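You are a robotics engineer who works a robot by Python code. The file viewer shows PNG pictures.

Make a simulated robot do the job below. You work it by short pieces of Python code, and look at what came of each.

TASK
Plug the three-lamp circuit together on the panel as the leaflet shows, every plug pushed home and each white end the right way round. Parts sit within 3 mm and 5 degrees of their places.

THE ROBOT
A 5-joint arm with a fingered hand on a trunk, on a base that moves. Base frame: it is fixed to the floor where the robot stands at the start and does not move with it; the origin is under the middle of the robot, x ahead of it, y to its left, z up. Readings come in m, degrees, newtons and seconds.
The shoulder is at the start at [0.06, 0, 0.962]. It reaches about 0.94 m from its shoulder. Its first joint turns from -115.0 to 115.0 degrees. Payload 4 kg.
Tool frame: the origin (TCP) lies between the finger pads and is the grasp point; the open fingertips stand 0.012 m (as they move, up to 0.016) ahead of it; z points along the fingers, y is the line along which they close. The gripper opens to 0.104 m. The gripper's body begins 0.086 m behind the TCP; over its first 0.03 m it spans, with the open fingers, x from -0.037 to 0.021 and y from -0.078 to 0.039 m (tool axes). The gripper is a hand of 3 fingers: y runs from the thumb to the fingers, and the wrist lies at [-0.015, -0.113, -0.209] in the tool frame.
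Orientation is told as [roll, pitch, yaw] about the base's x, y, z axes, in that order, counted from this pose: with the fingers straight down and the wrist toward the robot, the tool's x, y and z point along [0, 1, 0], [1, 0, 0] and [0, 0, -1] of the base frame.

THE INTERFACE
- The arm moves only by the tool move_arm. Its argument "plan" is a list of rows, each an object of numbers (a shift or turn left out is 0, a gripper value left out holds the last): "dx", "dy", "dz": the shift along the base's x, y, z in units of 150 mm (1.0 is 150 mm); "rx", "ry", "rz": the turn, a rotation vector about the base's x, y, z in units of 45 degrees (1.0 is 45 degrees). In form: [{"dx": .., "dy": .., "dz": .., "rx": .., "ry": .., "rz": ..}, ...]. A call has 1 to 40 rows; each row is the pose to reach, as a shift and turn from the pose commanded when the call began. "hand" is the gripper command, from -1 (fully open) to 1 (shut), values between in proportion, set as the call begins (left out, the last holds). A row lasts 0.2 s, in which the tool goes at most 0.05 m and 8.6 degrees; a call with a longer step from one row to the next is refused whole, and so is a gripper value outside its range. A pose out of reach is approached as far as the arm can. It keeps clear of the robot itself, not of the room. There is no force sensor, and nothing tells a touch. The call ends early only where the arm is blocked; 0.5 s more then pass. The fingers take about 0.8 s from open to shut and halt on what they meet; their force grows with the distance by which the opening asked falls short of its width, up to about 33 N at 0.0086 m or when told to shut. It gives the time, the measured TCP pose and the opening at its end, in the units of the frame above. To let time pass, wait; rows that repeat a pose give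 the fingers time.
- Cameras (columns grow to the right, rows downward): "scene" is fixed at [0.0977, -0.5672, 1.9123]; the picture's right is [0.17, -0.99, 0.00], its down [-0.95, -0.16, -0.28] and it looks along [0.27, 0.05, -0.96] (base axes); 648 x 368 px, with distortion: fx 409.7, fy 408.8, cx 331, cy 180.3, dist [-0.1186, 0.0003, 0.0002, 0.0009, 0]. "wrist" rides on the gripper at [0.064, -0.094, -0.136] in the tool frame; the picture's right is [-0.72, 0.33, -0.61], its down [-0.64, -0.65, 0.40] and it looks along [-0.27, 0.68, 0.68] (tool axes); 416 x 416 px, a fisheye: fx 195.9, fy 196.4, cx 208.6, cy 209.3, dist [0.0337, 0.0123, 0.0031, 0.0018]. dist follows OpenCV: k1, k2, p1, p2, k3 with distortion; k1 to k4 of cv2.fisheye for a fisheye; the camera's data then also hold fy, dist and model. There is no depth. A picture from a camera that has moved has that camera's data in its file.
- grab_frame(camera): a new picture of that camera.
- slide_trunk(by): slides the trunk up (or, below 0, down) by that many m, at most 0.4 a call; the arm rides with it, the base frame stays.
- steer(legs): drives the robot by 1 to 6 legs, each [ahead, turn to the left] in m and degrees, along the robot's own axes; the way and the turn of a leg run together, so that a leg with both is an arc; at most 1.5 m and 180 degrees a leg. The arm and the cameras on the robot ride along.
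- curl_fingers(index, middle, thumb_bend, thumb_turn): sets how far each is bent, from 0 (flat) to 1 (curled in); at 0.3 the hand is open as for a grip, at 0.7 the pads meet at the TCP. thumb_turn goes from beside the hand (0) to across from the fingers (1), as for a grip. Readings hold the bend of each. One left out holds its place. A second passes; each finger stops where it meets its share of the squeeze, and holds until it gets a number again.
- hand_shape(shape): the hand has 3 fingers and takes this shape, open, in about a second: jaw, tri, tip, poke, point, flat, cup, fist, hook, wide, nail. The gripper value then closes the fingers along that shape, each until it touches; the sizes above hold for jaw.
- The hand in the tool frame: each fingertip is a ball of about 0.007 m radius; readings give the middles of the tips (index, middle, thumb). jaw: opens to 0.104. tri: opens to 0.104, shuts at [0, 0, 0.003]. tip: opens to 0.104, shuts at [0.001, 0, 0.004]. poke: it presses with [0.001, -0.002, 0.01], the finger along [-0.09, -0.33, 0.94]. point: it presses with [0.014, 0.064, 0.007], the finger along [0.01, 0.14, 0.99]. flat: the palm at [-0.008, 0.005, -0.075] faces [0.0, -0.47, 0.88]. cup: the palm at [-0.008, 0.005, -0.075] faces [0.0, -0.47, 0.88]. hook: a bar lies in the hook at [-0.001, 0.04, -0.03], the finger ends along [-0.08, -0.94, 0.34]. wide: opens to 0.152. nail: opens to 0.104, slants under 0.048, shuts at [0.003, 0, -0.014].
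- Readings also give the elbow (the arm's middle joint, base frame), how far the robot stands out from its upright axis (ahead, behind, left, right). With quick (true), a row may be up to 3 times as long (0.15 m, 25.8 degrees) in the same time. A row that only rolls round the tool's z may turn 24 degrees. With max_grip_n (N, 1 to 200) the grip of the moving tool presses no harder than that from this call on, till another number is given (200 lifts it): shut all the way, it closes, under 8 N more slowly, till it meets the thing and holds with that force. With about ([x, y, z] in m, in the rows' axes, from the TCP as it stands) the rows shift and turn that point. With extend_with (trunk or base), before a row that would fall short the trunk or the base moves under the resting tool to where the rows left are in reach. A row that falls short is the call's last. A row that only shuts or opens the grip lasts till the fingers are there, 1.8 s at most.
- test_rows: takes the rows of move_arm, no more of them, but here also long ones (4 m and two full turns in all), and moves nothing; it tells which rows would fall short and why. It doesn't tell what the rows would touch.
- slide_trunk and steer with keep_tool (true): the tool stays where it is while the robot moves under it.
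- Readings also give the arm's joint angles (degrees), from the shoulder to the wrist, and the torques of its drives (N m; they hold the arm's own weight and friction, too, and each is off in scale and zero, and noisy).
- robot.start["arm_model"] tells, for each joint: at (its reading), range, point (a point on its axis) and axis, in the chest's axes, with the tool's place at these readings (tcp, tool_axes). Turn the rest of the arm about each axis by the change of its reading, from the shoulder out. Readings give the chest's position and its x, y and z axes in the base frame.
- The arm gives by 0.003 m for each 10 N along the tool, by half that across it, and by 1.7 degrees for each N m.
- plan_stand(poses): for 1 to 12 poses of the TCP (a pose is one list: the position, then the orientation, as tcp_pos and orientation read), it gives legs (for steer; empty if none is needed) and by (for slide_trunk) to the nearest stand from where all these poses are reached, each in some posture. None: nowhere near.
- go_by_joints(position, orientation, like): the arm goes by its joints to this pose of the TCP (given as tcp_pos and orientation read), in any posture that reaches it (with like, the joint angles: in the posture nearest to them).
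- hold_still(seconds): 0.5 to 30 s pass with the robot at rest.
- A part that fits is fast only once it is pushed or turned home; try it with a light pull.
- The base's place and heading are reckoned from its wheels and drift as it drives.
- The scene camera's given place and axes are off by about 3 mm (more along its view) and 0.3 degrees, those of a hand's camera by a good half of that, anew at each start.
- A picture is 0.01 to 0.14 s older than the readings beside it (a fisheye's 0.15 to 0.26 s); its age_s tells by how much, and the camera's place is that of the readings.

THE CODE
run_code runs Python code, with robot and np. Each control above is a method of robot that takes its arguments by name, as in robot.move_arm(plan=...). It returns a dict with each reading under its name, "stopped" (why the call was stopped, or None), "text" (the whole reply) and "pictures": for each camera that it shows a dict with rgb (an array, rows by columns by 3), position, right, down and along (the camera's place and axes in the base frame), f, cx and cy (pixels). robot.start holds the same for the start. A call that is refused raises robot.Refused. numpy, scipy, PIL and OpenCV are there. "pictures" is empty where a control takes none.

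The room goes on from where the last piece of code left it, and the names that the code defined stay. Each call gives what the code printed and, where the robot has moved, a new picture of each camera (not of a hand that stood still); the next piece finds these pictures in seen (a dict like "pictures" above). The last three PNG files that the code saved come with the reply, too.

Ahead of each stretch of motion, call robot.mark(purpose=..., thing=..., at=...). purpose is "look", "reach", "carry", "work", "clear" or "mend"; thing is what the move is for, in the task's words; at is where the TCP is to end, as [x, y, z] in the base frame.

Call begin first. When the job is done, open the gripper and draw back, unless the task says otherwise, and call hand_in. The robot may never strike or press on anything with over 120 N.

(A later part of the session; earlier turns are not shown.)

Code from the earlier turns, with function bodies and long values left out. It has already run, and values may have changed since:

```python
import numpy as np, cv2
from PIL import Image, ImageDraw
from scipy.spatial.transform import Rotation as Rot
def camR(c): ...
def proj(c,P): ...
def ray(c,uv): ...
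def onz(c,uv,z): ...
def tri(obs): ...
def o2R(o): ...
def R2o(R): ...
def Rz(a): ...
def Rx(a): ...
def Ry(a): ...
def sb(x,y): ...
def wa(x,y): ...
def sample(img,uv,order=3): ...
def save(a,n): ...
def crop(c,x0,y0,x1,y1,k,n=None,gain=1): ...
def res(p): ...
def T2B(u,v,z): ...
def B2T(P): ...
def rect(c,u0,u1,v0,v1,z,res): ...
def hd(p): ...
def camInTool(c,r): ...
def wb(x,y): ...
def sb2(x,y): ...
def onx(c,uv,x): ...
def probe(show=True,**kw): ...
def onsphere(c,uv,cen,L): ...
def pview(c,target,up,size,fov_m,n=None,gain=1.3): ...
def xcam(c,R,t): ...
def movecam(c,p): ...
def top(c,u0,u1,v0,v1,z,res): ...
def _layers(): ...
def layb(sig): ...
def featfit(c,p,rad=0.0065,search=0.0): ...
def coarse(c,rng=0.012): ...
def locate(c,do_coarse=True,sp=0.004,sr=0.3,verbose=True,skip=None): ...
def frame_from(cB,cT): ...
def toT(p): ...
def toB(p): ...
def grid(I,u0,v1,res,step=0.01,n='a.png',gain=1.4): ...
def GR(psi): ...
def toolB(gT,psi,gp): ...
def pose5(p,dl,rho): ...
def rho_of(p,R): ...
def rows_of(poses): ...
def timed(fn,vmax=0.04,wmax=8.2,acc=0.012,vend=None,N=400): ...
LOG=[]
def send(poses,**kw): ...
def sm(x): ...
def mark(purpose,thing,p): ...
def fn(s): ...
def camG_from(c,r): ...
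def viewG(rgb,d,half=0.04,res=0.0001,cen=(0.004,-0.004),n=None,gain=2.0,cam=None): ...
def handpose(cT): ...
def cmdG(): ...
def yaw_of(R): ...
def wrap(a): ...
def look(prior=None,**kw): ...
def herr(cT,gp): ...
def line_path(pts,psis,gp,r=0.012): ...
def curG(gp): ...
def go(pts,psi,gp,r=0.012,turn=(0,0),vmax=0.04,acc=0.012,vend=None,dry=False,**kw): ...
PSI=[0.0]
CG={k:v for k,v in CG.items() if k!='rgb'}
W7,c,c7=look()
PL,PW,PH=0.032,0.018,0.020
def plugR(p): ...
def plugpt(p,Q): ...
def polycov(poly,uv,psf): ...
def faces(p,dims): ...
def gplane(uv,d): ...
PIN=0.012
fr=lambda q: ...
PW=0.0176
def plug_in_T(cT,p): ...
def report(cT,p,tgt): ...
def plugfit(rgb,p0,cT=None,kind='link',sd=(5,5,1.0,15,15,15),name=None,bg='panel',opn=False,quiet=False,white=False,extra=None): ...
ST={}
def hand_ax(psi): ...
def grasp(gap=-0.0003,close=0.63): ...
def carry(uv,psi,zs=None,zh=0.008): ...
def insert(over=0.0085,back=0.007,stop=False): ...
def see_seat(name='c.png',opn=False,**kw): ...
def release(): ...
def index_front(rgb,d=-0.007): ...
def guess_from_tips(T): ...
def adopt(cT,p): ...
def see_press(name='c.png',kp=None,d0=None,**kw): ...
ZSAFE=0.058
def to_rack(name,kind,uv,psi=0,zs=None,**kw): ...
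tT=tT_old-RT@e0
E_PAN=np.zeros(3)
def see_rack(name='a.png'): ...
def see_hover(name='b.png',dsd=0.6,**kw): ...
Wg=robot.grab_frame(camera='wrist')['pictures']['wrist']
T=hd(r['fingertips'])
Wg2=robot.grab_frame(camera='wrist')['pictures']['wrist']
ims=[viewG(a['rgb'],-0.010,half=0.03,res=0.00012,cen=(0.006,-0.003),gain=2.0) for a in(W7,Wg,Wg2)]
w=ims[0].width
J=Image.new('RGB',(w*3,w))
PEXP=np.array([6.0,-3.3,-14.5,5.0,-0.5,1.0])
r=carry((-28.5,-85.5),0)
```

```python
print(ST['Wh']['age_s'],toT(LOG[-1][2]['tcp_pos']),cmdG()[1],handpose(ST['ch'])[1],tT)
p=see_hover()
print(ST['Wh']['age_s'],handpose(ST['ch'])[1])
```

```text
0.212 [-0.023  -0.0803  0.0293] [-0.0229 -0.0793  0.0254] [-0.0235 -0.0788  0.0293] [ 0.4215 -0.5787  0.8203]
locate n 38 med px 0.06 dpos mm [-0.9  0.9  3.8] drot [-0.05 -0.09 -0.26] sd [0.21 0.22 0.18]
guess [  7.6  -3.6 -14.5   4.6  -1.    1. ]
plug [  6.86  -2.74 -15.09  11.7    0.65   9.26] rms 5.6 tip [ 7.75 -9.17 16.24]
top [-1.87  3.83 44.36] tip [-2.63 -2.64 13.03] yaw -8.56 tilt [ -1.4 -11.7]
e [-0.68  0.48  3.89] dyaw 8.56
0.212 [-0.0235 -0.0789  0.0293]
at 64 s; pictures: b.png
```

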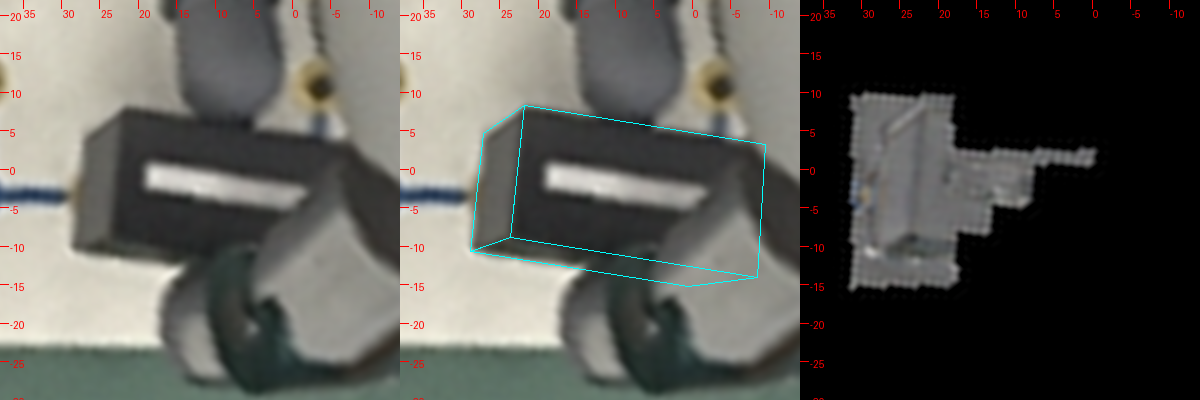

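```python
def insert(zend=-0.0075,k=0.55):
    gt=ST['gt']; t=ST['tgt']-ST['e']; p0,_=curG(gt)
    up=-Rz(ST['dyaw'])@ST['lean']*k; up[2]=0
    z0=(p0-t)[2]
    mark("work",ST['name']+" (plug in)",toolB(t+up+[0,0,zend],PSI[0]+ST['dyaw'],gt)[0])
    pts=[t+[0,0,min(z0-0.002,0.0045)],t+[0,0,-0.001],t+up+[0,0,-0.0055],t+up+[0,0,zend]]
    Q,L=line_path([p0]+pts,None,gt,0.002); l1=np.linalg.norm(pts[0]-p0); ps0=PSI[0]; ps1=ps0+ST['dyaw']
    def fn(s):
        l=s*L[-1]; return toolB(np.array([np.interp(l,L,Q[:,k]) for k in range(3)]),ps0+(ps1-ps0)*np.clip(l/l1,0,1),gt)
    n1=int(np.ceil(max(l1/0.004,abs(ST['dyaw'])/5,1))); s1=l1/L[-1]; n2=int(np.ceil((L[-1]-l1)/0.0038))
    ps=[fn(s) for s in np.r_[np.linspace(0,s1,n1+1)[1:],np.linspace(s1,1,n2+1)[1:]]]
    r=send(ps+[ps[-1]]); PSI[0]=ps1; ST['tips']=hd(r['fingertips'])
    print('insert',r['grip_width'],np.round(ST['tips'][[0,2]]*1e3,1).tolist(),'dtq',np.round(np.array(r['joint torques'])-ST['tq'],1))
    return r
def see_in(name='c.png',opn=False,**kw):
    W,c,cT=look(do_coarse=True); ST['Ws']=W; ST['cs']=cT
    R,t=handpose(cT); g=R.T@(ST['tgt']+[0,0,0.0265]-t)*1e3; rv=np.degrees(Rot.from_matrix(R.T@GR(ST['psi1'])).as_rotvec())
    p=plugfit(W['rgb'],np.r_[g,rv],cT,kind=ST['kind'],sd=(8,8,2,15,15,15),name=name,opn=opn,white=(ST['psi0']==180),wide=2.25,**kw)
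    a,b,y=report(cT,p,ST['tgt']); ee=herr(cT,ST['gt']); print('hand e',np.round(ee[0]*1e3,2),np.round(ee[1],2))
    return a-ST['tgt'],b-ST['tgt']
ST['e'][2]=0.0003
r=insert(); a=see_in()
```

```text
t 65.8 rows 7 read-cmd mm [-0.3  0.9  3.4] deg [-0.    0.   -0.16] j [1.4, 15.6, 0.0, 117.4, 0.0, 47.0, -8.2]
insert 0.0194 [[3.3, 14.1, -8.9], [10.2, -19.8, -9.1]] dtq [ 0.5  0.9 -0.2  1.  -0.   0.2 -0. ]
locate n 37 med px 0.08 dpos mm [-0.1  2.2 -0.3] drot [-0.05 -0.1  -0.3 ] sd [0.16 0.18 0.16]
plug [  6.6   -2.46 -20.47   7.92   0.59   9.91] rms 4.6 tip [ 7.31 -6.82 11.23]
top [ 0.94  4.55 28.67] tip [ 1.    0.11 -3.02] yaw -0.67 tilt [ 0.1 -8. ]
hand e [ 0.15  1.76 -0.23] [-0.05 -0.1  -0.3 ]
at 66 s; pictures: scene, wrist, c.png
```

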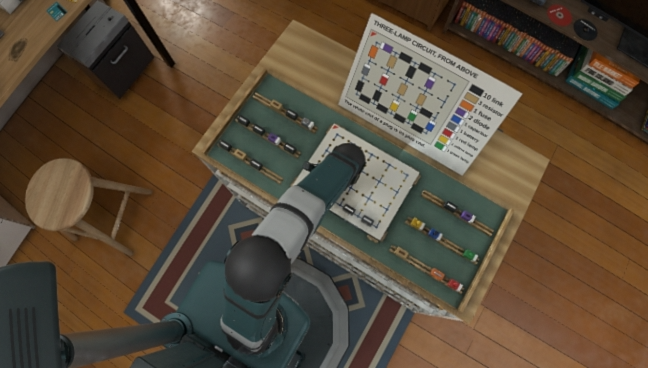

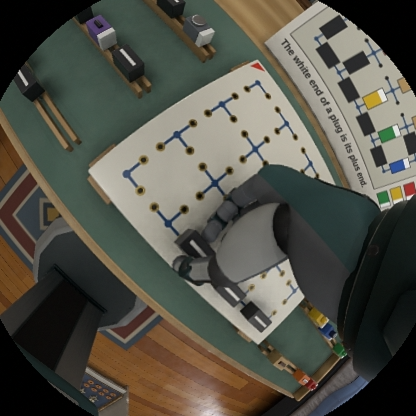

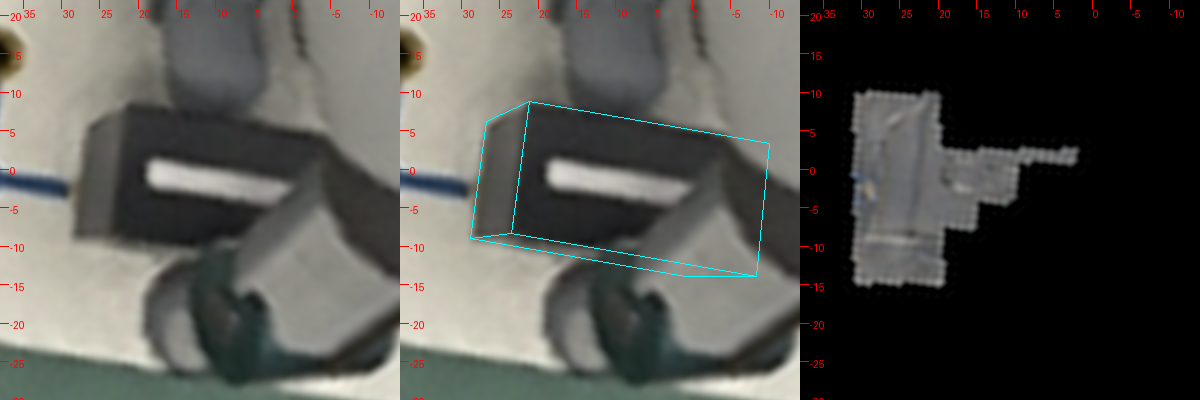

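```python
W=ST['Ws']; cT=ST['cs']
rgb=np.mean([robot.grab_frame(camera='wrist')['pictures']['wrist']['rgb'].astype(float) for _ in range(4)],0)
for d in (-18,-21,-24):
    p=plugfit(rgb,[6.6+(-20.5-d)*0.27,-2.5,d,8,0.6,10],cT,sd=(8,8,10,15,15,15)); report(cT,p,ST['tgt'])
p=plugfit(ST['Wh']['rgb'],[6.9,-2.7,-15,11,0.6,9],ST['ch'],sd=(8,8,10,15,15,15))
viewG(rgb,-0.02,half=0.03,res=0.00006,cen=(0.010,0.0),gain=1.5,n='a.png');
print(LOG[-1][2]['bend'])
```

```text
plug [  6.89  -2.4  -21.48   7.73   0.44   9.85] rms 4.6 tip [ 7.5  -6.67 10.22]
top [ 0.64  4.55 29.69] tip [ 0.78  0.22 -2.01] yaw -0.61 tilt [ 0.2 -7.8]
plug [  6.91  -2.4  -21.55   7.72   0.43   9.85] rms 4.6 tip [ 7.51 -6.66 10.16]
top [ 0.62  4.55 29.75] tip [ 0.76  0.23 -1.95] yaw -0.61 tilt [ 0.3 -7.8]
plug [  6.93  -2.4  -21.61   7.71   0.42   9.85] rms 4.6 tip [ 7.53 -6.65 10.1 ]
top [ 0.6   4.55 29.82] tip [ 0.75  0.24 -1.89] yaw -0.61 tilt [ 0.3 -7.8]
plug [  7.39  -2.64 -17.    11.32   0.36   9.15] rms 5.6 tip [ 8.1  -8.88 14.37]
[0.76, 0.93, 0.43, 0.99]
at 66 s; pictures: a.png
```

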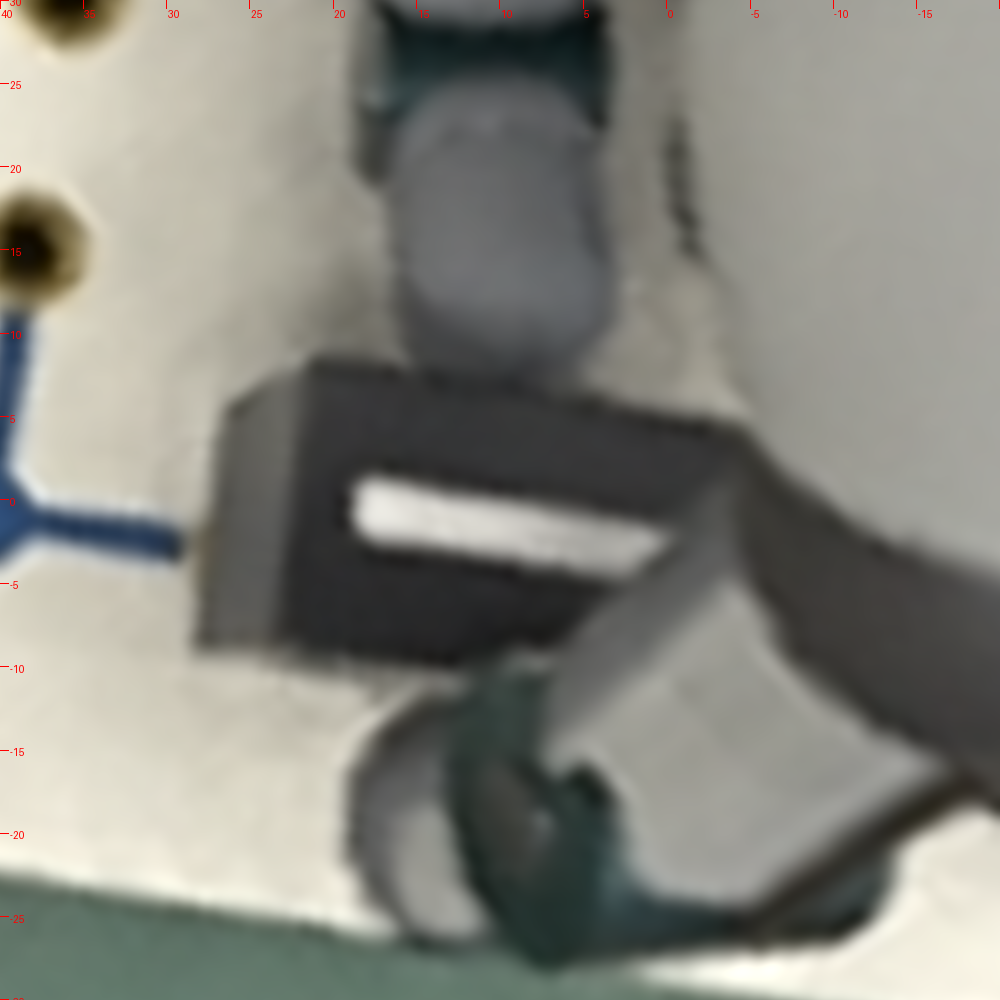

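```python
gt=ST['gt']; p,_=curG(gt)
mark("mend","third link (grip anew)",toolB(p+[0,0,0.007],PSI[0],gt)[0])
r=robot.curl_fingers(thumb_bend=0.54,thumb_turn=1.0); print(r['bend'],r['grip_width'],np.round(hd(r['fingertips'])[[0,2]]*1e3,1).tolist())
a=see_in('a.png')
```

```text
[0.76, 0.93, 0.42, 1.0] 0.0228 [[3.3, 14.1, -8.9], [2.4, -23.6, -12.7]]
locate n 37 med px 0.07 dpos mm [-0.   1.7 -0.7] drot [-0.09 -0.09 -0.29] sd [0.16 0.18 0.16]
plug [  7.89  -3.45 -22.31   4.95  -0.85  10.  ] rms 4.9 tip [ 7.66 -6.24  9.57]
top [-0.1   2.8  30.13] tip [ 0.63  0.03 -1.74] yaw -0.74 tilt [ 1.3 -5. ]
hand e [ 0.23  1.17 -0.61] [-0.09 -0.09 -0.29]
at 67 s; pictures: scene, wrist, a.png
```

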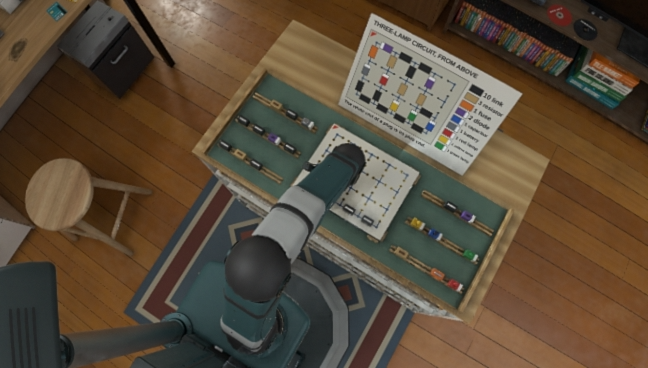

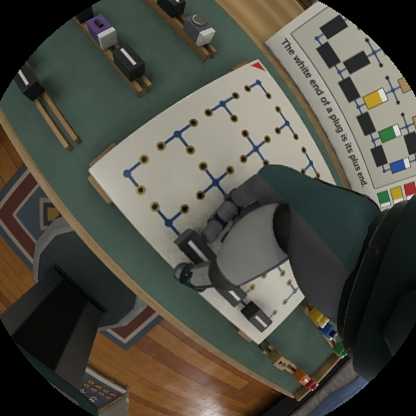

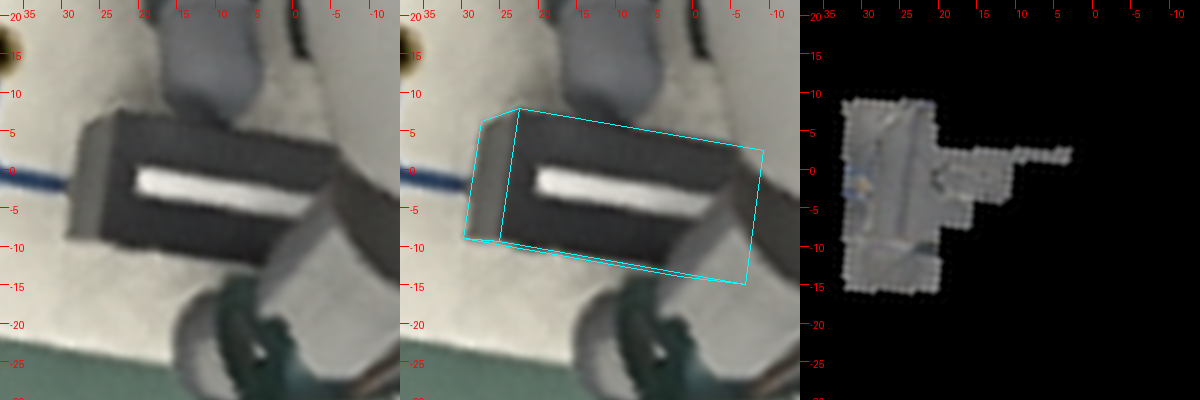

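```python
IP=np.array([0.0055,0.005,-0.005]); p,_=curG(IP)
r=go([p+[0,-0.0003,0.007]],0.0,IP,acc=0.004,max_grip_n=14)
r=robot.curl_fingers(thumb_bend=0.635); print(r['bend'],r['grip_width'],np.round(hd(r['fingertips'])[[0,2]]*1e3,1).tolist(),'dtq',np.round(np.array(r['joint torques'])-ST['tq'],1))
W,c,cT=look(); R,t=handpose(cT); g=R.T@(ST['tgt']+[0,0.002,0.030]-t)*1e3
p=plugfit(W['rgb'],np.r_[g,4,0,0],cT,sd=(8,8,2,15,15,15),name='a.png',wide=2.25); adopt(cT,p)
```

```text
t 68.5 rows 7 read-cmd mm [-0.3 -0.3  3. ] deg [-0.1 -0.   0.1] j [2.1, 14.5, 0.0, 117.7, 0.0, 47.8, 0.2]
[0.76, 0.93, 0.44, 1.0] 0.0175 [[4.1, 13.6, -6.6], [1.1, -17.7, -9.7]] dtq [ 0.6  0.9 -0.2  0.1  0.   0.2 -0. ]
locate n 38 med px 0.07 dpos mm [-0.6  0.8 -0.9] drot [-0.13 -0.08  0.19] sd [0.17 0.18 0.16]
plug [  5.73  -3.08 -15.51   5.06  -1.19   0.74] rms 4.6 tip [ 5.09 -5.91 16.36]
top [ 0.04  2.6  30.16] tip [ 0.74 -0.29 -1.7 ] yaw -0.55 tilt [ 1.3 -5.2]
at 69 s; pictures: scene, wrist, a.png
```

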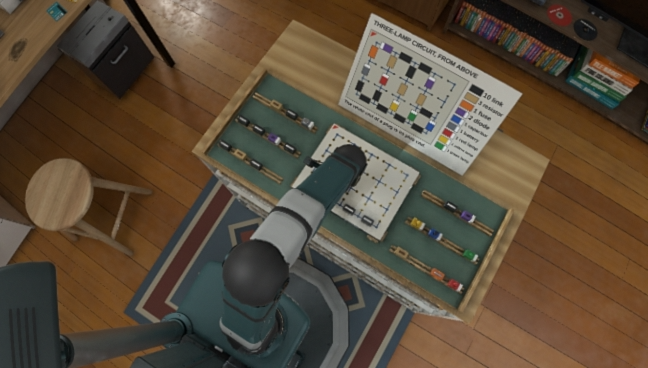

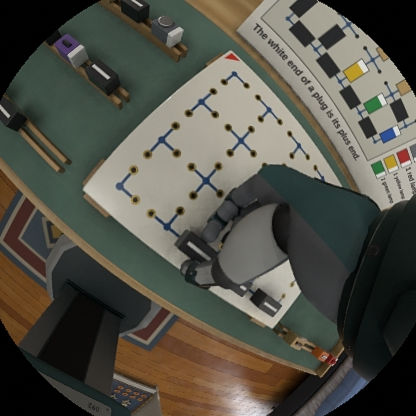

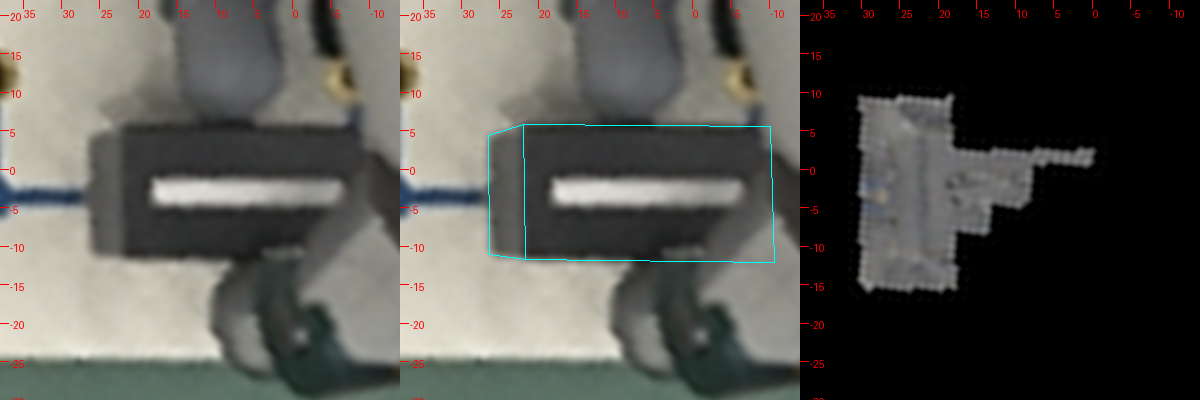

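```python
gt=ST['gt']; p,_=curG(gt)
mark("work","third link (plug in)",toolB(p+[0,-0.002,-0.007],PSI[0],gt)[0])
ps=go([p+[-0.0003,-0.0018,-0.003],p+[-0.0003,-0.002,-0.007]],PSI[0],gt,r=0.002,acc=0.003,dry=True)
r=send(ps+[ps[-1]]); print(r['grip_width'],np.round(hd(r['fingertips'])[[0,2]]*1e3,1).tolist(),'dtq',np.round(np.array(r['joint torques'])-ST['tq'],1))
a=see_in()
```

```text
t 70.6 rows 5 read-cmd mm [-0.9  1.3  4.1] deg [0.1 0.  0.2] j [2.0, 14.7, 0.0, 118.4, 0.0, 46.8, 0.3]
0.018 [[4.1, 13.8, -8.1], [0.4, -19.1, -10.2]] dtq [ 0.   2.2 -0.1  1.8 -0.   0.   0. ]
locate n 38 med px 0.07 dpos mm [0.2 1.2 1.3] drot [-0.05 -0.09  0.17] sd [0.18 0.19 0.16]
plug [  5.91  -3.19 -16.41   2.4   -0.23   0.97] rms 5.2 tip [ 5.79 -4.53 15.56]
top [ 0.45  1.08 26.28] tip [ 0.62 -0.29 -5.69] yaw -0.81 tilt [ 0.3 -2.5]
hand e [0.56 1.25 1.43] [-0.05 -0.09  0.17]
at 71 s; pictures: scene, wrist, c.png
```

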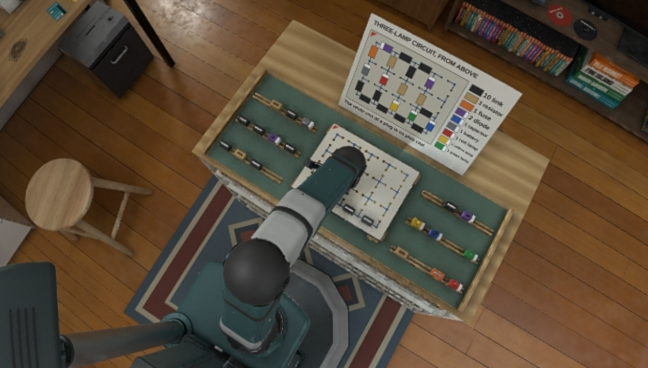

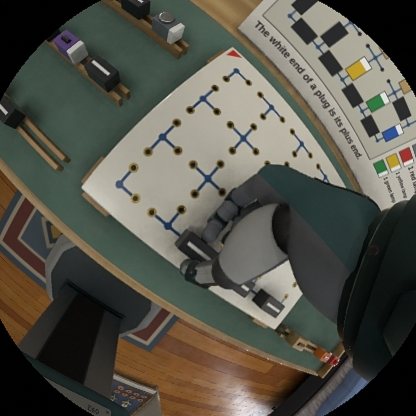

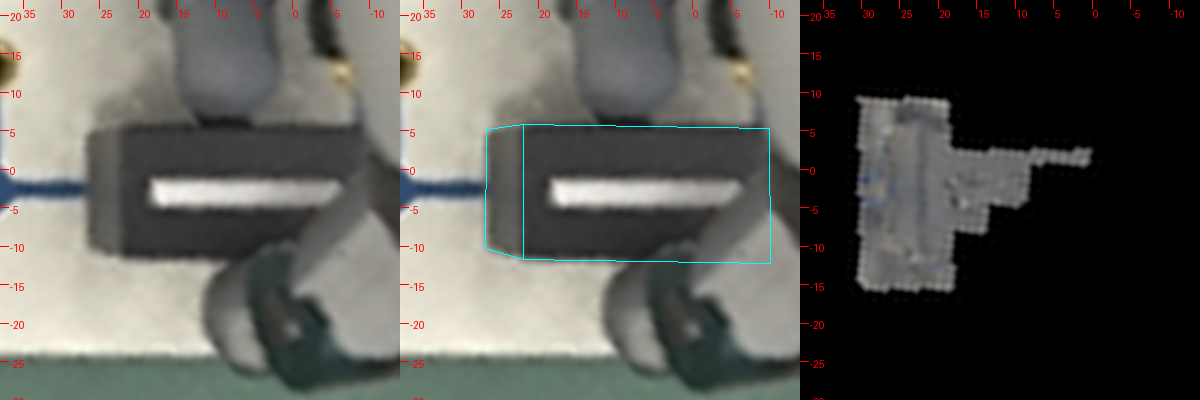

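```python
KP=np.array([0.006,0.0265,0.008])
def press(deco=0.0,zend=0.0105,sh=0.003,dx=0.0):
    X,Hh=hand_ax(ST['psi1']); p,_=curG(KP); t=ST['tgt']-np.array([0.0,0.0005,0.0])+X*dx
    mark("work",ST['name']+" (press home)",toolB(t+[0,0,zend],ST['psi1'],KP)[0])
    a=p+Hh*0.0025+[0,0,0.005]; zc=0.034+deco
    ps=go([a,[a[0],a[1],zc+0.002],t+[0,0,zc+0.002],t+[0,0,0.022],t+Hh*sh+[0,0,zend]],ST['psi1'],KP,r=[0.002,0.008,0.007,0.002],turn=(0.02,0.025),acc=0.008,vend=lambda rem,m:0.0045+0.9*np.maximum(rem-0.014-deco,0),dry=True)
    r=send(ps+[ps[-1]]); PSI[0]=ST['psi1']
    print('press',np.round(hd(r['fingertips'])[[0,2]]*1e3,1).tolist(),'dtq',np.round(np.array(r['joint torques'])-ST['tq'],1))
    return r
def see_press(name='c.png',**kw):
    W,c,cT=look(prior=np.array([0,0.001,0.004])); ST['Wp']=W; ST['cp']=cT
    R,t=handpose(cT); g=R.T@(ST['tgt']+[0,0,0.020]-t)*1e3; rv=np.degrees(Rot.from_matrix(R.T@GR(ST['psi1'])).as_rotvec())
    p=plugfit(W['rgb'],np.r_[g,rv],cT,kind=ST['kind'],sd=(5,5,6,10,10,10),opn=True,white=(ST['psi0']==180),**kw)
    a,b,y=report(cT,p,ST['tgt']); ee=herr(cT,KP); kz=(R@KP+t-ST['tgt'])*1e3
    X=GR(ST['psi1'])[:,0]; off=((a+b)/2-ST['tgt'])@X*1e3; sl=(CG['position'][0]*1e3-p[0]-16)/(p[2]+10-CG['position'][2]*1e3)
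    print('hand e',np.round(ee[0]*1e3,1),np.round(ee[1],2),'KP',np.round(kz,1),'top z by parallax %.1f'%(a[2]*1e3-off/sl))
    if name:
        J=viewG(W['rgb'],p[2]*1e-3,half=0.028,res=0.00014,cen=(0.010,0.024),gain=1.5); D=ImageDraw.Draw(J)
        for k,(poly,vis) in faces(p,(PL,PW,PH)).items():
            if vis:
                q=gplane(poly,p[2]*1e-3); xy=[((0.038-a_[0])/0.00014,(0.052-a_[1])/0.00014) for a_ in q]; D.line(xy+xy[:1],fill='cyan')
        J.save(name)
    return a-ST['tgt']
r=robot.curl_fingers(thumb_bend=0.52); print(r['grip_width'],np.round(hd(r['fingertips'])[[0,2]]*1e3,1).tolist())
r=press(); a=see_press()
```

```text
0.0237 [[4.1, 13.8, -8.1], [-0.2, -24.4, -14.4]]
t 73.7 rows 10 read-cmd mm [ 0.5 -0.3  7.2] deg [0.5 0.  0.2] j [2.1, 9.5, 0.0, 123.2, 0.0, 46.8, 0.2]
press [[5.4, 10.9, -14.2], [-0.8, -23.7, -15.0]] dtq [-0.1  5.8  0.1  3.3  0.  -0.1  0.1]
locate n 41 med px 0.07 dpos mm [ 0.4 -1.2  1.5] drot [ 0.26 -0.1   0.17] sd [0.2  0.23 0.25]
plug [ 6.03 23.25  3.95 -1.19  0.08  0.2 ] rms 5.5 tip [ 6.07 23.91 35.94]
top [ 0.65 -0.05 20.26] tip [  0.66   0.76 -11.73] yaw -0.03 tilt [0.  1.4]
hand e [0.7 0.7 5.7] [ 0.26 -0.1   0.17] KP [ 0.7  3.2 16.2] top z by parallax 23.0
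at 74 s; pictures: scene, wrist, c.png
```

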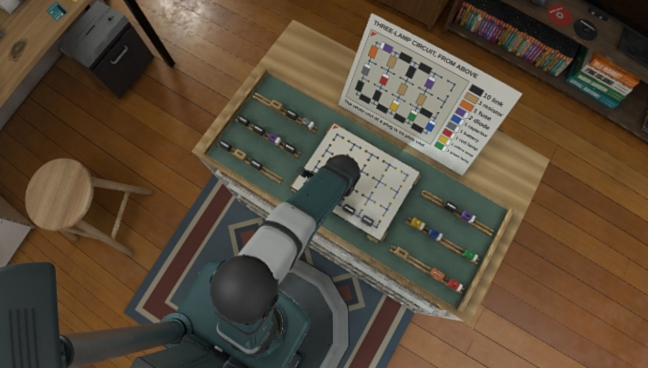

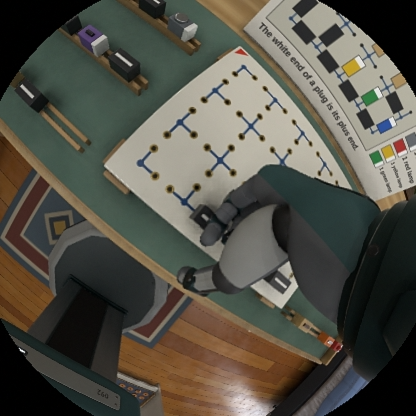

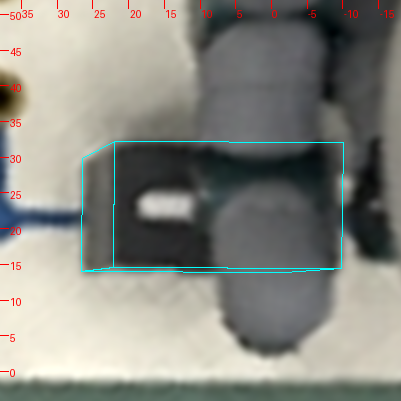

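```python
def fetch(name,kind,uv,psi=0,zs=0.062):
    r=to_rack(name,kind,uv,psi,zs=zs,hand=0.97,max_grip_n=200)
    r=robot.curl_fingers(thumb_bend=0.52,thumb_turn=1.0); ST['tips0']=hd(r['fingertips'])
    print('open',r['bend'],r['grip_width'],np.round(ST['tips0']*1e3,1).tolist())
    p=see_rack()
r=fetch("fourth link","link",(-259,-110))
viewG(ST['Wr']['rgb'],-0.009,half=0.04,res=0.0001,cen=(0.005,-0.005),gain=2,n='b.png');
```

```text
t 76.2 rows 10 read-cmd mm [-1.6 -0.2  4.5] deg [-0.1  0.  -0.1] j [-28.9, 19.8, 0.0, 108.6, 0.0, 51.6, 31.5]
tips [[3.8, 10.8, -9.0], [3.0, 2.2, -17.5]]
open [0.76, 0.93, 0.44, 1.0] 0.0235 [[3.8, 10.8, -9.0], [-9.4, 25.4, -40.3], [0.4, -25.7, -17.2]]
plug [ 4.15 -6.87 13.63 -0.25  0.08 -0.23] rms 4.3 tip [ 4.19 -6.74 45.63]
plug minus expected [-1.45 -0.37  0.13 -0.25  0.08 -0.23]
e by plug [-1.45  0.37  0.13]
at 77 s; pictures: scene, wrist, a.png, b.png
```

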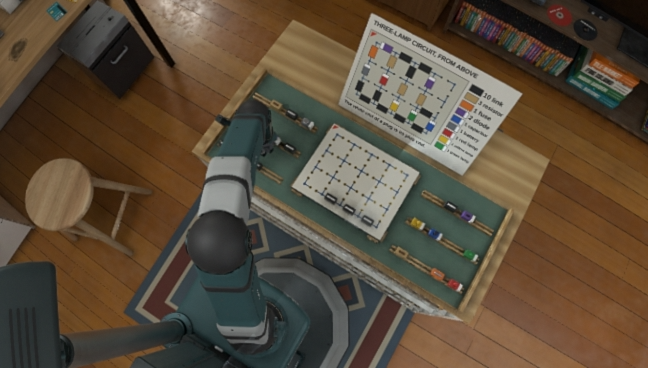

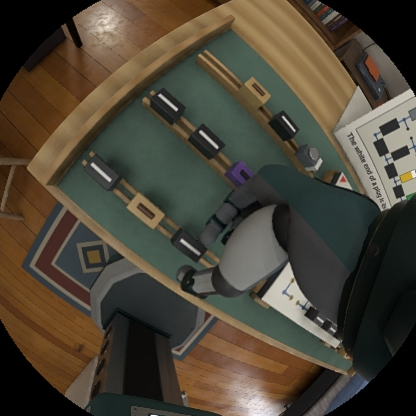

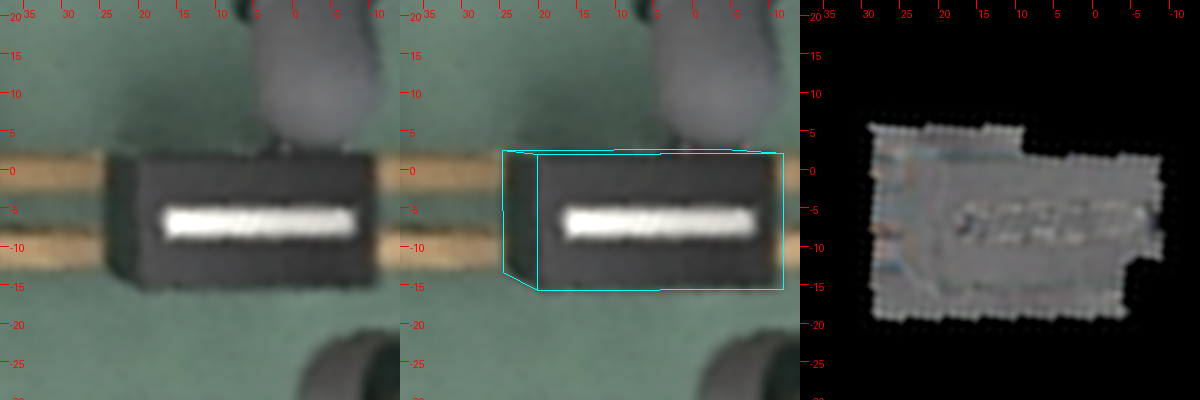

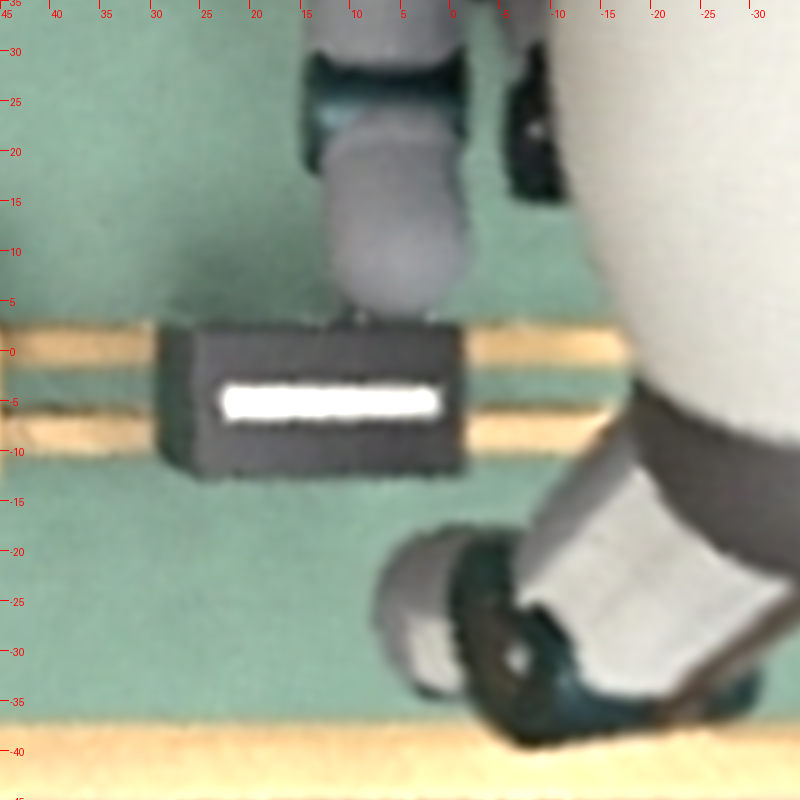

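```python
GP=np.array([0.0052,-0.0055,-0.0162])
def grasp(gap=-0.0003,close=0.63,n=13):
    t=ST['srcC']-[0,0,0.0003]; X,Hh=hand_ax(ST['psi0'])
    r=go([t+Hh*0.002+[0,0,0.014],t+Hh*0.002+[0,0,0.002],t+Hh*gap],PSI[0],GP,r=[0.008,0.002],vend=lambda rem,m:0.003+0.7*rem,max_grip_n=n)
    print('down',np.round(hd(r['fingertips'])[[0,2]]*1e3,1).tolist())
    r=robot.curl_fingers(thumb_bend=close); ST['tips_grip']=hd(r['fingertips'])
    print('grip',r['grip_width'],np.round(hd(r['fingertips'])[[0,2]]*1e3,1).tolist())
    Wg=robot.grab_frame(camera='wrist')['pictures']['wrist']; ST['Wg']=Wg
    ST['pg']=plugfit(Wg['rgb'],[5.2,-4.5,-15.5,0,0,0],kind=ST['kind'],bg='rail',sd=(5,5,0.7,10,10,10),white=(ST['psi0']==180))
    return r
def carry(uv,psi,zs=None,zh=0.008):
    ST['tgt']=np.array([uv[0]*1e-3,uv[1]*1e-3,0]); ST['psi1']=psi; zs=zs or ZSAFE
    gt=plugpt(PEXP,[0,0,PH+PIN]); p,_=curG(gt); t=ST['tgt']-E_PAN+[0,0,zh]; z=zs-0.032
    mark("carry",ST['name'],toolB(t,psi,gt)[0]); ps1=psi+PEXP[5]
    ps=go([[p[0],p[1],z],[t[0],t[1],z],t],ps1,gt,r=[0.018,0.012],turn=(0.025,0.005),vend=lambda rem,m:0.003+0.7*m,dry=True)
    r=send(ps+[ps[-1]]); PSI[0]=ps1
    ST['tips']=hd(r['fingertips']); print('carry',r['grip_width'],np.round(ST['tips'][[0,2]]*1e3,1).tolist(),r['joint torques']); ST['tq']=np.array(r['joint torques'])
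    return r
r=grasp()
PEXP=np.array([6.3,-3.3,-13.5,7.0,-0.5,2.0])
if r['grip_width']<0.019:
    r=carry((-85.5,-85.5),0); ST['dexp']=-13.6
    p=see_hover()
```

```text
t 78.2 rows 4 read-cmd mm [ 1.6 -0.7  4. ] deg [ 0.   -0.08  0.06] j [-28.8, 22.4, 0.0, 110.7, 0.0, 47.0, 31.4]
down [[3.8, 10.8, -9.0], [-0.3, -24.4, -15.9]]
grip 0.0177 [[3.9, 12.8, -7.0], [1.0, -19.6, -10.2]]
plug [  5.91  -5.13 -15.21  -0.7    0.6   -0.26] rms 3.9 tip [ 6.25 -4.73 16.78]
t 81.8 rows 11 read-cmd mm [-0.5  0.6  3.4] deg [-0.2   0.07  0.04] j [-6.1, 14.6, 0.0, 115.3, 0.0, 50.2, 6.5]
carry 0.0159 [[4.4, 13.9, -3.9], [3.5, -17.2, -7.7]] [-0.15, -13.72, -0.33, -5.46, -0.02, -0.14, 0.09]
locate n 20 med px 0.06 dpos mm [-0.3  2.5  1.5] drot [-0.19 -0.12  0.06] sd [0.23 0.32 0.31]
guess [  6.   -1.2 -13.6   7.   -1.    1. ]
plug [  8.35  -2.34 -13.59  10.12  -2.5    1.53] rms 4.7 tip [ 7.04 -7.97 17.88]
top [-2.4   6.86 41.5 ] tip [-0.82  1.17 10.05] yaw 0.52 tilt [  2.8 -10.2]
e [0.1  1.97 1.68] dyaw -0.52
at 82 s; pictures: scene, wrist, b.png
```

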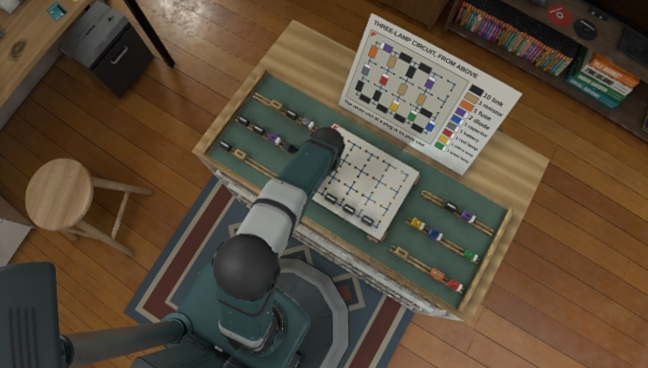

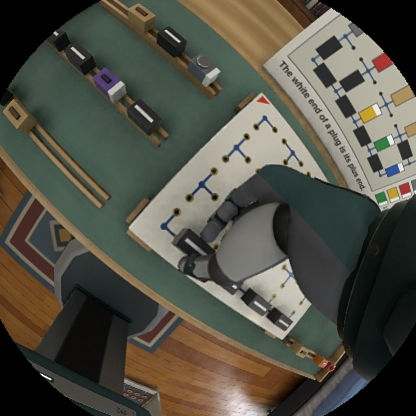

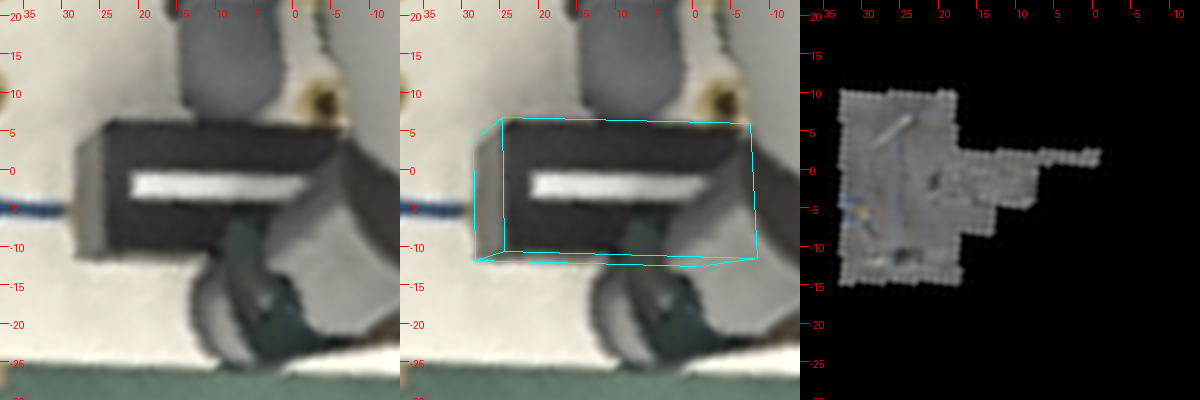

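```python
ST['e'][2]=0.001
r=insert(zend=-0.008); a,b=see_in()
```

```text
t 83.3 rows 7 read-cmd mm [0.2 0.7 5.8] deg [-0.   -0.   -0.08] j [-5.8, 15.4, 0.0, 117.2, 0.0, 47.4, 6.9]
insert 0.0173 [[4.2, 12.8, -7.9], [-4.9, -18.7, -10.9]] dtq [ 0.2  2.5  0.2  2.5 -0.   0.6 -0.2]
locate n 21 med px 0.07 dpos mm [0.1 3.1 3.1] drot [ 0.04 -0.11 -0.08] sd [0.21 0.24 0.27]
plug [  3.16  -4.12 -13.51   4.27   7.29   1.19] rms 5.0 tip [ 7.24 -6.45 18.14]
top [ 4.94  1.93 25.58] tip [ 0.98 -0.48 -6.09] yaw 0.21 tilt [-7.1 -4.3]
hand e [0.48 3.11 3.17] [ 0.04 -0.11 -0.08]
at 83 s; pictures: scene, wrist, c.png
```

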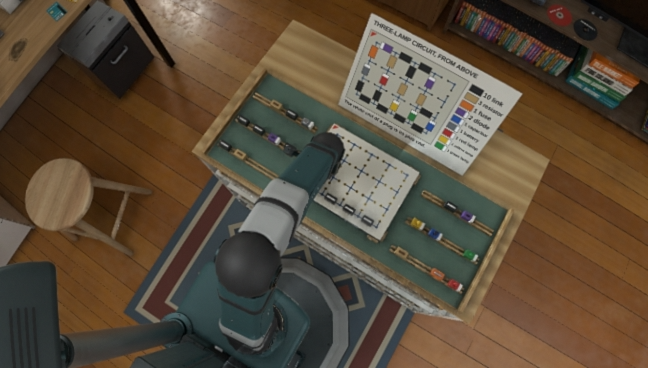

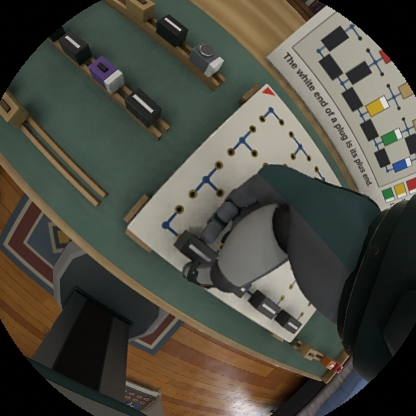

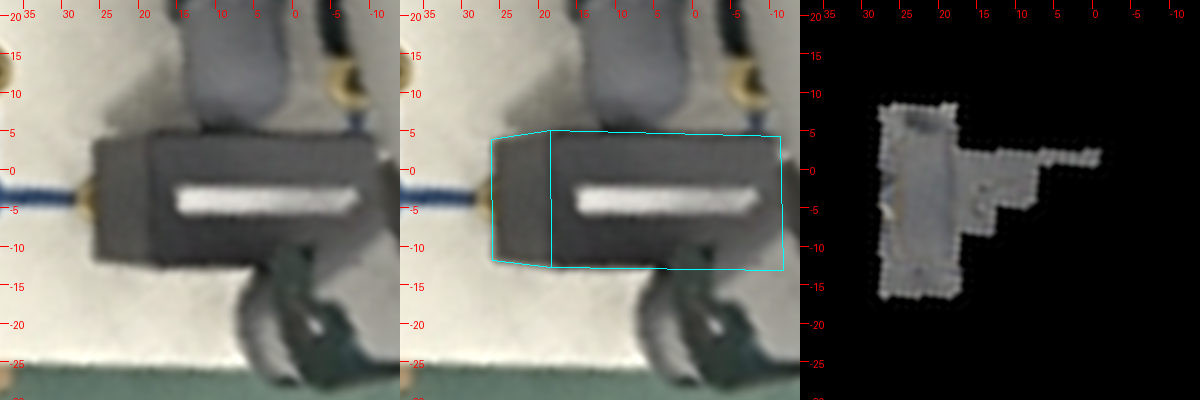

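```python
r=robot.curl_fingers(thumb_bend=0.50); print(r['grip_width'],np.round(hd(r['fingertips'])[[0,2]]*1e3,1).tolist())
a,b=see_in('a.png',opn=True)
if abs(b[0])<0.002 and abs(b[1])<0.0015 and a[2]<0.031:
    r=press(); a=see_press()
```

```text
0.0219 [[4.2, 12.8, -7.9], [2.3, -23.5, -13.6]]
locate n 20 med px 0.07 dpos mm [ 0.1  1.2 -0.5] drot [-0.05 -0.12  0.05] sd [0.2  0.23 0.28]
plug [  2.38  -5.72 -16.69  -1.96   8.8    2.22] rms 5.2 tip [ 7.25 -4.54 14.92]
top [ 5.79 -1.59 25.24] tip [ 0.96 -0.57 -6.37] yaw -0.69 tilt [-8.7  1.8]
hand e [ 0.53  1.11 -0.34] [-0.05 -0.12  0.05]
t 86.5 rows 10 read-cmd mm [-1.8  1.1  7.3] deg [0.8 0.  0.2] j [-6.6, 9.9, 0.0, 122.5, 0.0, 46.8, 9.0]
press [[4.7, 10.6, -14.2], [0.3, -32.2, -20.1]] dtq [ 1.3  6.6  0.   3.8 -0.   0.4 -0.2]
locate n 23 med px 0.05 dpos mm [-0.6 -1.1 -0.4] drot [ 0.61 -0.01  0.  ] sd [0.31 0.38 0.47]
plug [ 3.18 22.56  2.47  0.43  3.51 -0.41] rms 8.0 tip [ 5.13 22.31 34.41]
top [ 2.27  0.28 19.84] tip [  0.32   0.37 -12.1 ] yaw 0.43 tilt [-3.5  0.2]
hand e [-0.6  1.8  3.8] [ 0.61 -0.01  0.  ] KP [-0.6  4.3 14.3] top z by parallax 25.0
at 87 s; pictures: scene, wrist, a.png, c.png
```

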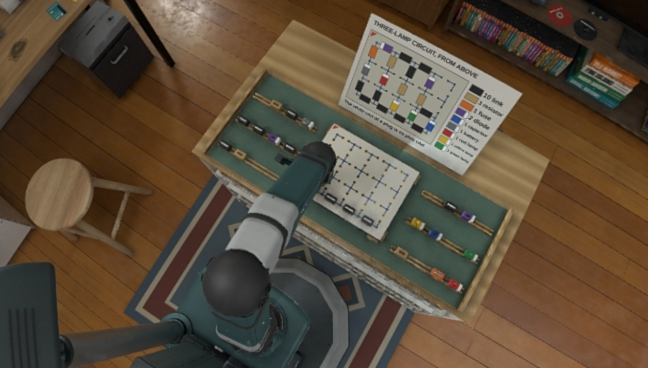

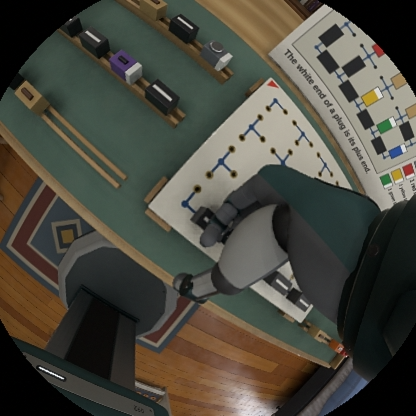

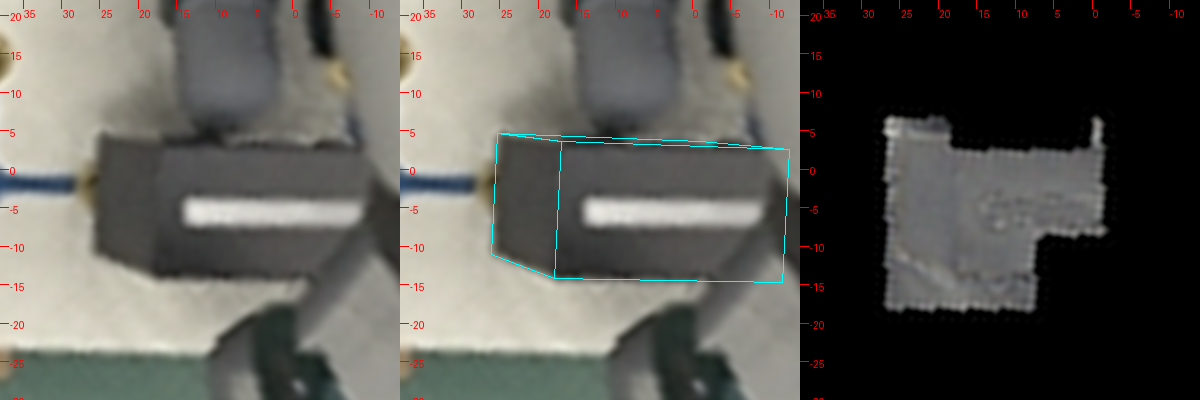

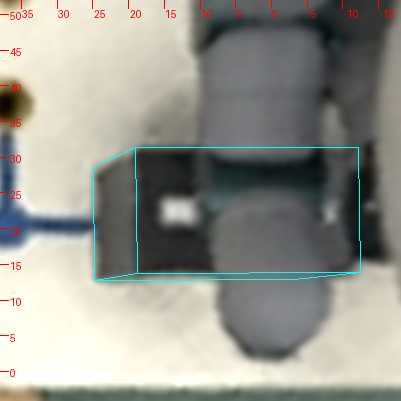

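```python
p,_=curG(KP)
ps=go([p+[-0.0035,0,-0.002]],PSI[0],KP,acc=0.003,dry=True); r=send(ps+[ps[-1]])
print('press',np.round(hd(r['fingertips'])[[0,2]]*1e3,1).tolist(),'dtq',np.round(np.array(r['joint torques'])-ST['tq'],1))
a=see_press()
```

```text
t 87.6 rows 4 read-cmd mm [0.5 3.5 7.4] deg [ 0.7   0.08 -0.06] j [-6.9, 10.4, 0.0, 122.3, 0.0, 46.5, 9.5]
press [[5.5, 10.4, -16.3], [-1.2, -37.5, -24.6]] dtq [-0.4  6.2  0.3  3.  -0.   0.5 -0.1]
locate n 23 med px 0.06 dpos mm [ 2.4  0.2 -0.8] drot [ 0.62  0.01 -0.31] sd [0.3  0.36 0.46]
plug [ 4.59 21.32  0.17  0.01 -0.16 -0.31] rms 8.3 tip [ 4.5  21.32 32.17]
top [ 0.33  0.03 19.67] tip [  0.42   0.38 -12.33] yaw -0.00 tilt [0.2 0.6]
hand e [2.4 2.8 3.4] [ 0.62  0.01 -0.31] KP [-1.1  5.3 11.9] top z by parallax 21.2
at 88 s; pictures: scene, wrist, c.png
```

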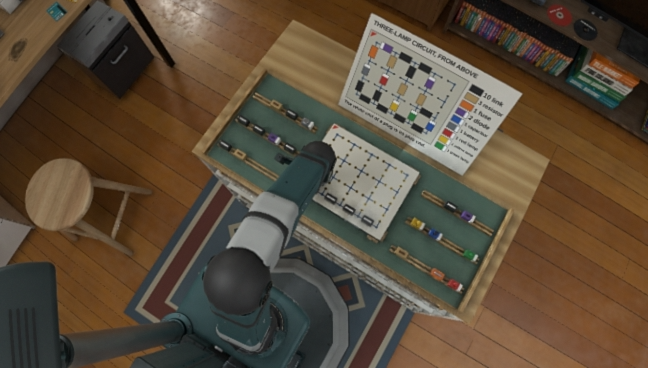

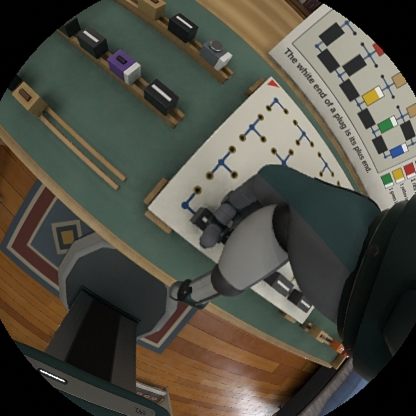

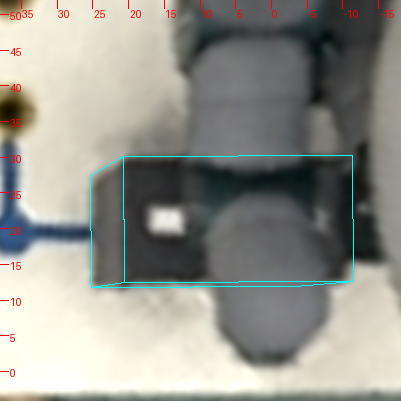

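```python
GP=np.array([0.004,-0.0055,-0.0162]); ZSAFE=0.068
def fetch(name,kind,uv,psi=0,zs=0.062):
    r=to_rack(name,kind,uv,psi,zs=zs,hand=0.97,max_grip_n=200)
    r=robot.curl_fingers(thumb_bend=0.49,thumb_turn=0.99); ST['tips0']=hd(r['fingertips'])
    print('open',r['grip_width'],np.round(ST['tips0'][[0,2]]*1e3,1).tolist())
    p=see_rack()
fetch("capacitor","cap",(259,-20))
print(robot.grab_frame(camera='scene').keys())
pview(ST['cr'],np.array([0.215,-0.02,0.008]),[0,1,0],700,0.13,'b.png',1.5);
```

```text
t 90.9 rows 14 read-cmd mm [-1.1 -1.4  4.9] deg [ 0.  -0.   0.1] j [33.2, 34.7, 0.0, 84.0, 0.0, 61.4, -30.7]
tips [[4.9, 11.0, -9.4], [1.5, 4.4, -15.6]]
open 0.0227 [[8.1, 4.9, -30.4], [0.2, -29.9, -18.9]]
locate n 37 med px 0.07 dpos mm [ 0.1 -0.4  0.3] drot [-0.03  0.01  0.03] sd [0.17 0.25 0.2 ]
e by panel [ 0.08 -0.48  0.25]
plug [ 4.32 -7.76 18.04 -0.1  -0.17  0.45] rms 5.0 tip [ 4.22 -7.71 50.04]
plug minus expected [ 0.24 -0.26 -0.01 -0.07 -0.16  0.42]
e by plug [ 0.32 -0.24  0.24]
dict_keys(['stopped', 'text', 'taken', 'pictures'])
at 92 s; pictures: scene, wrist, a.png, b.png
```

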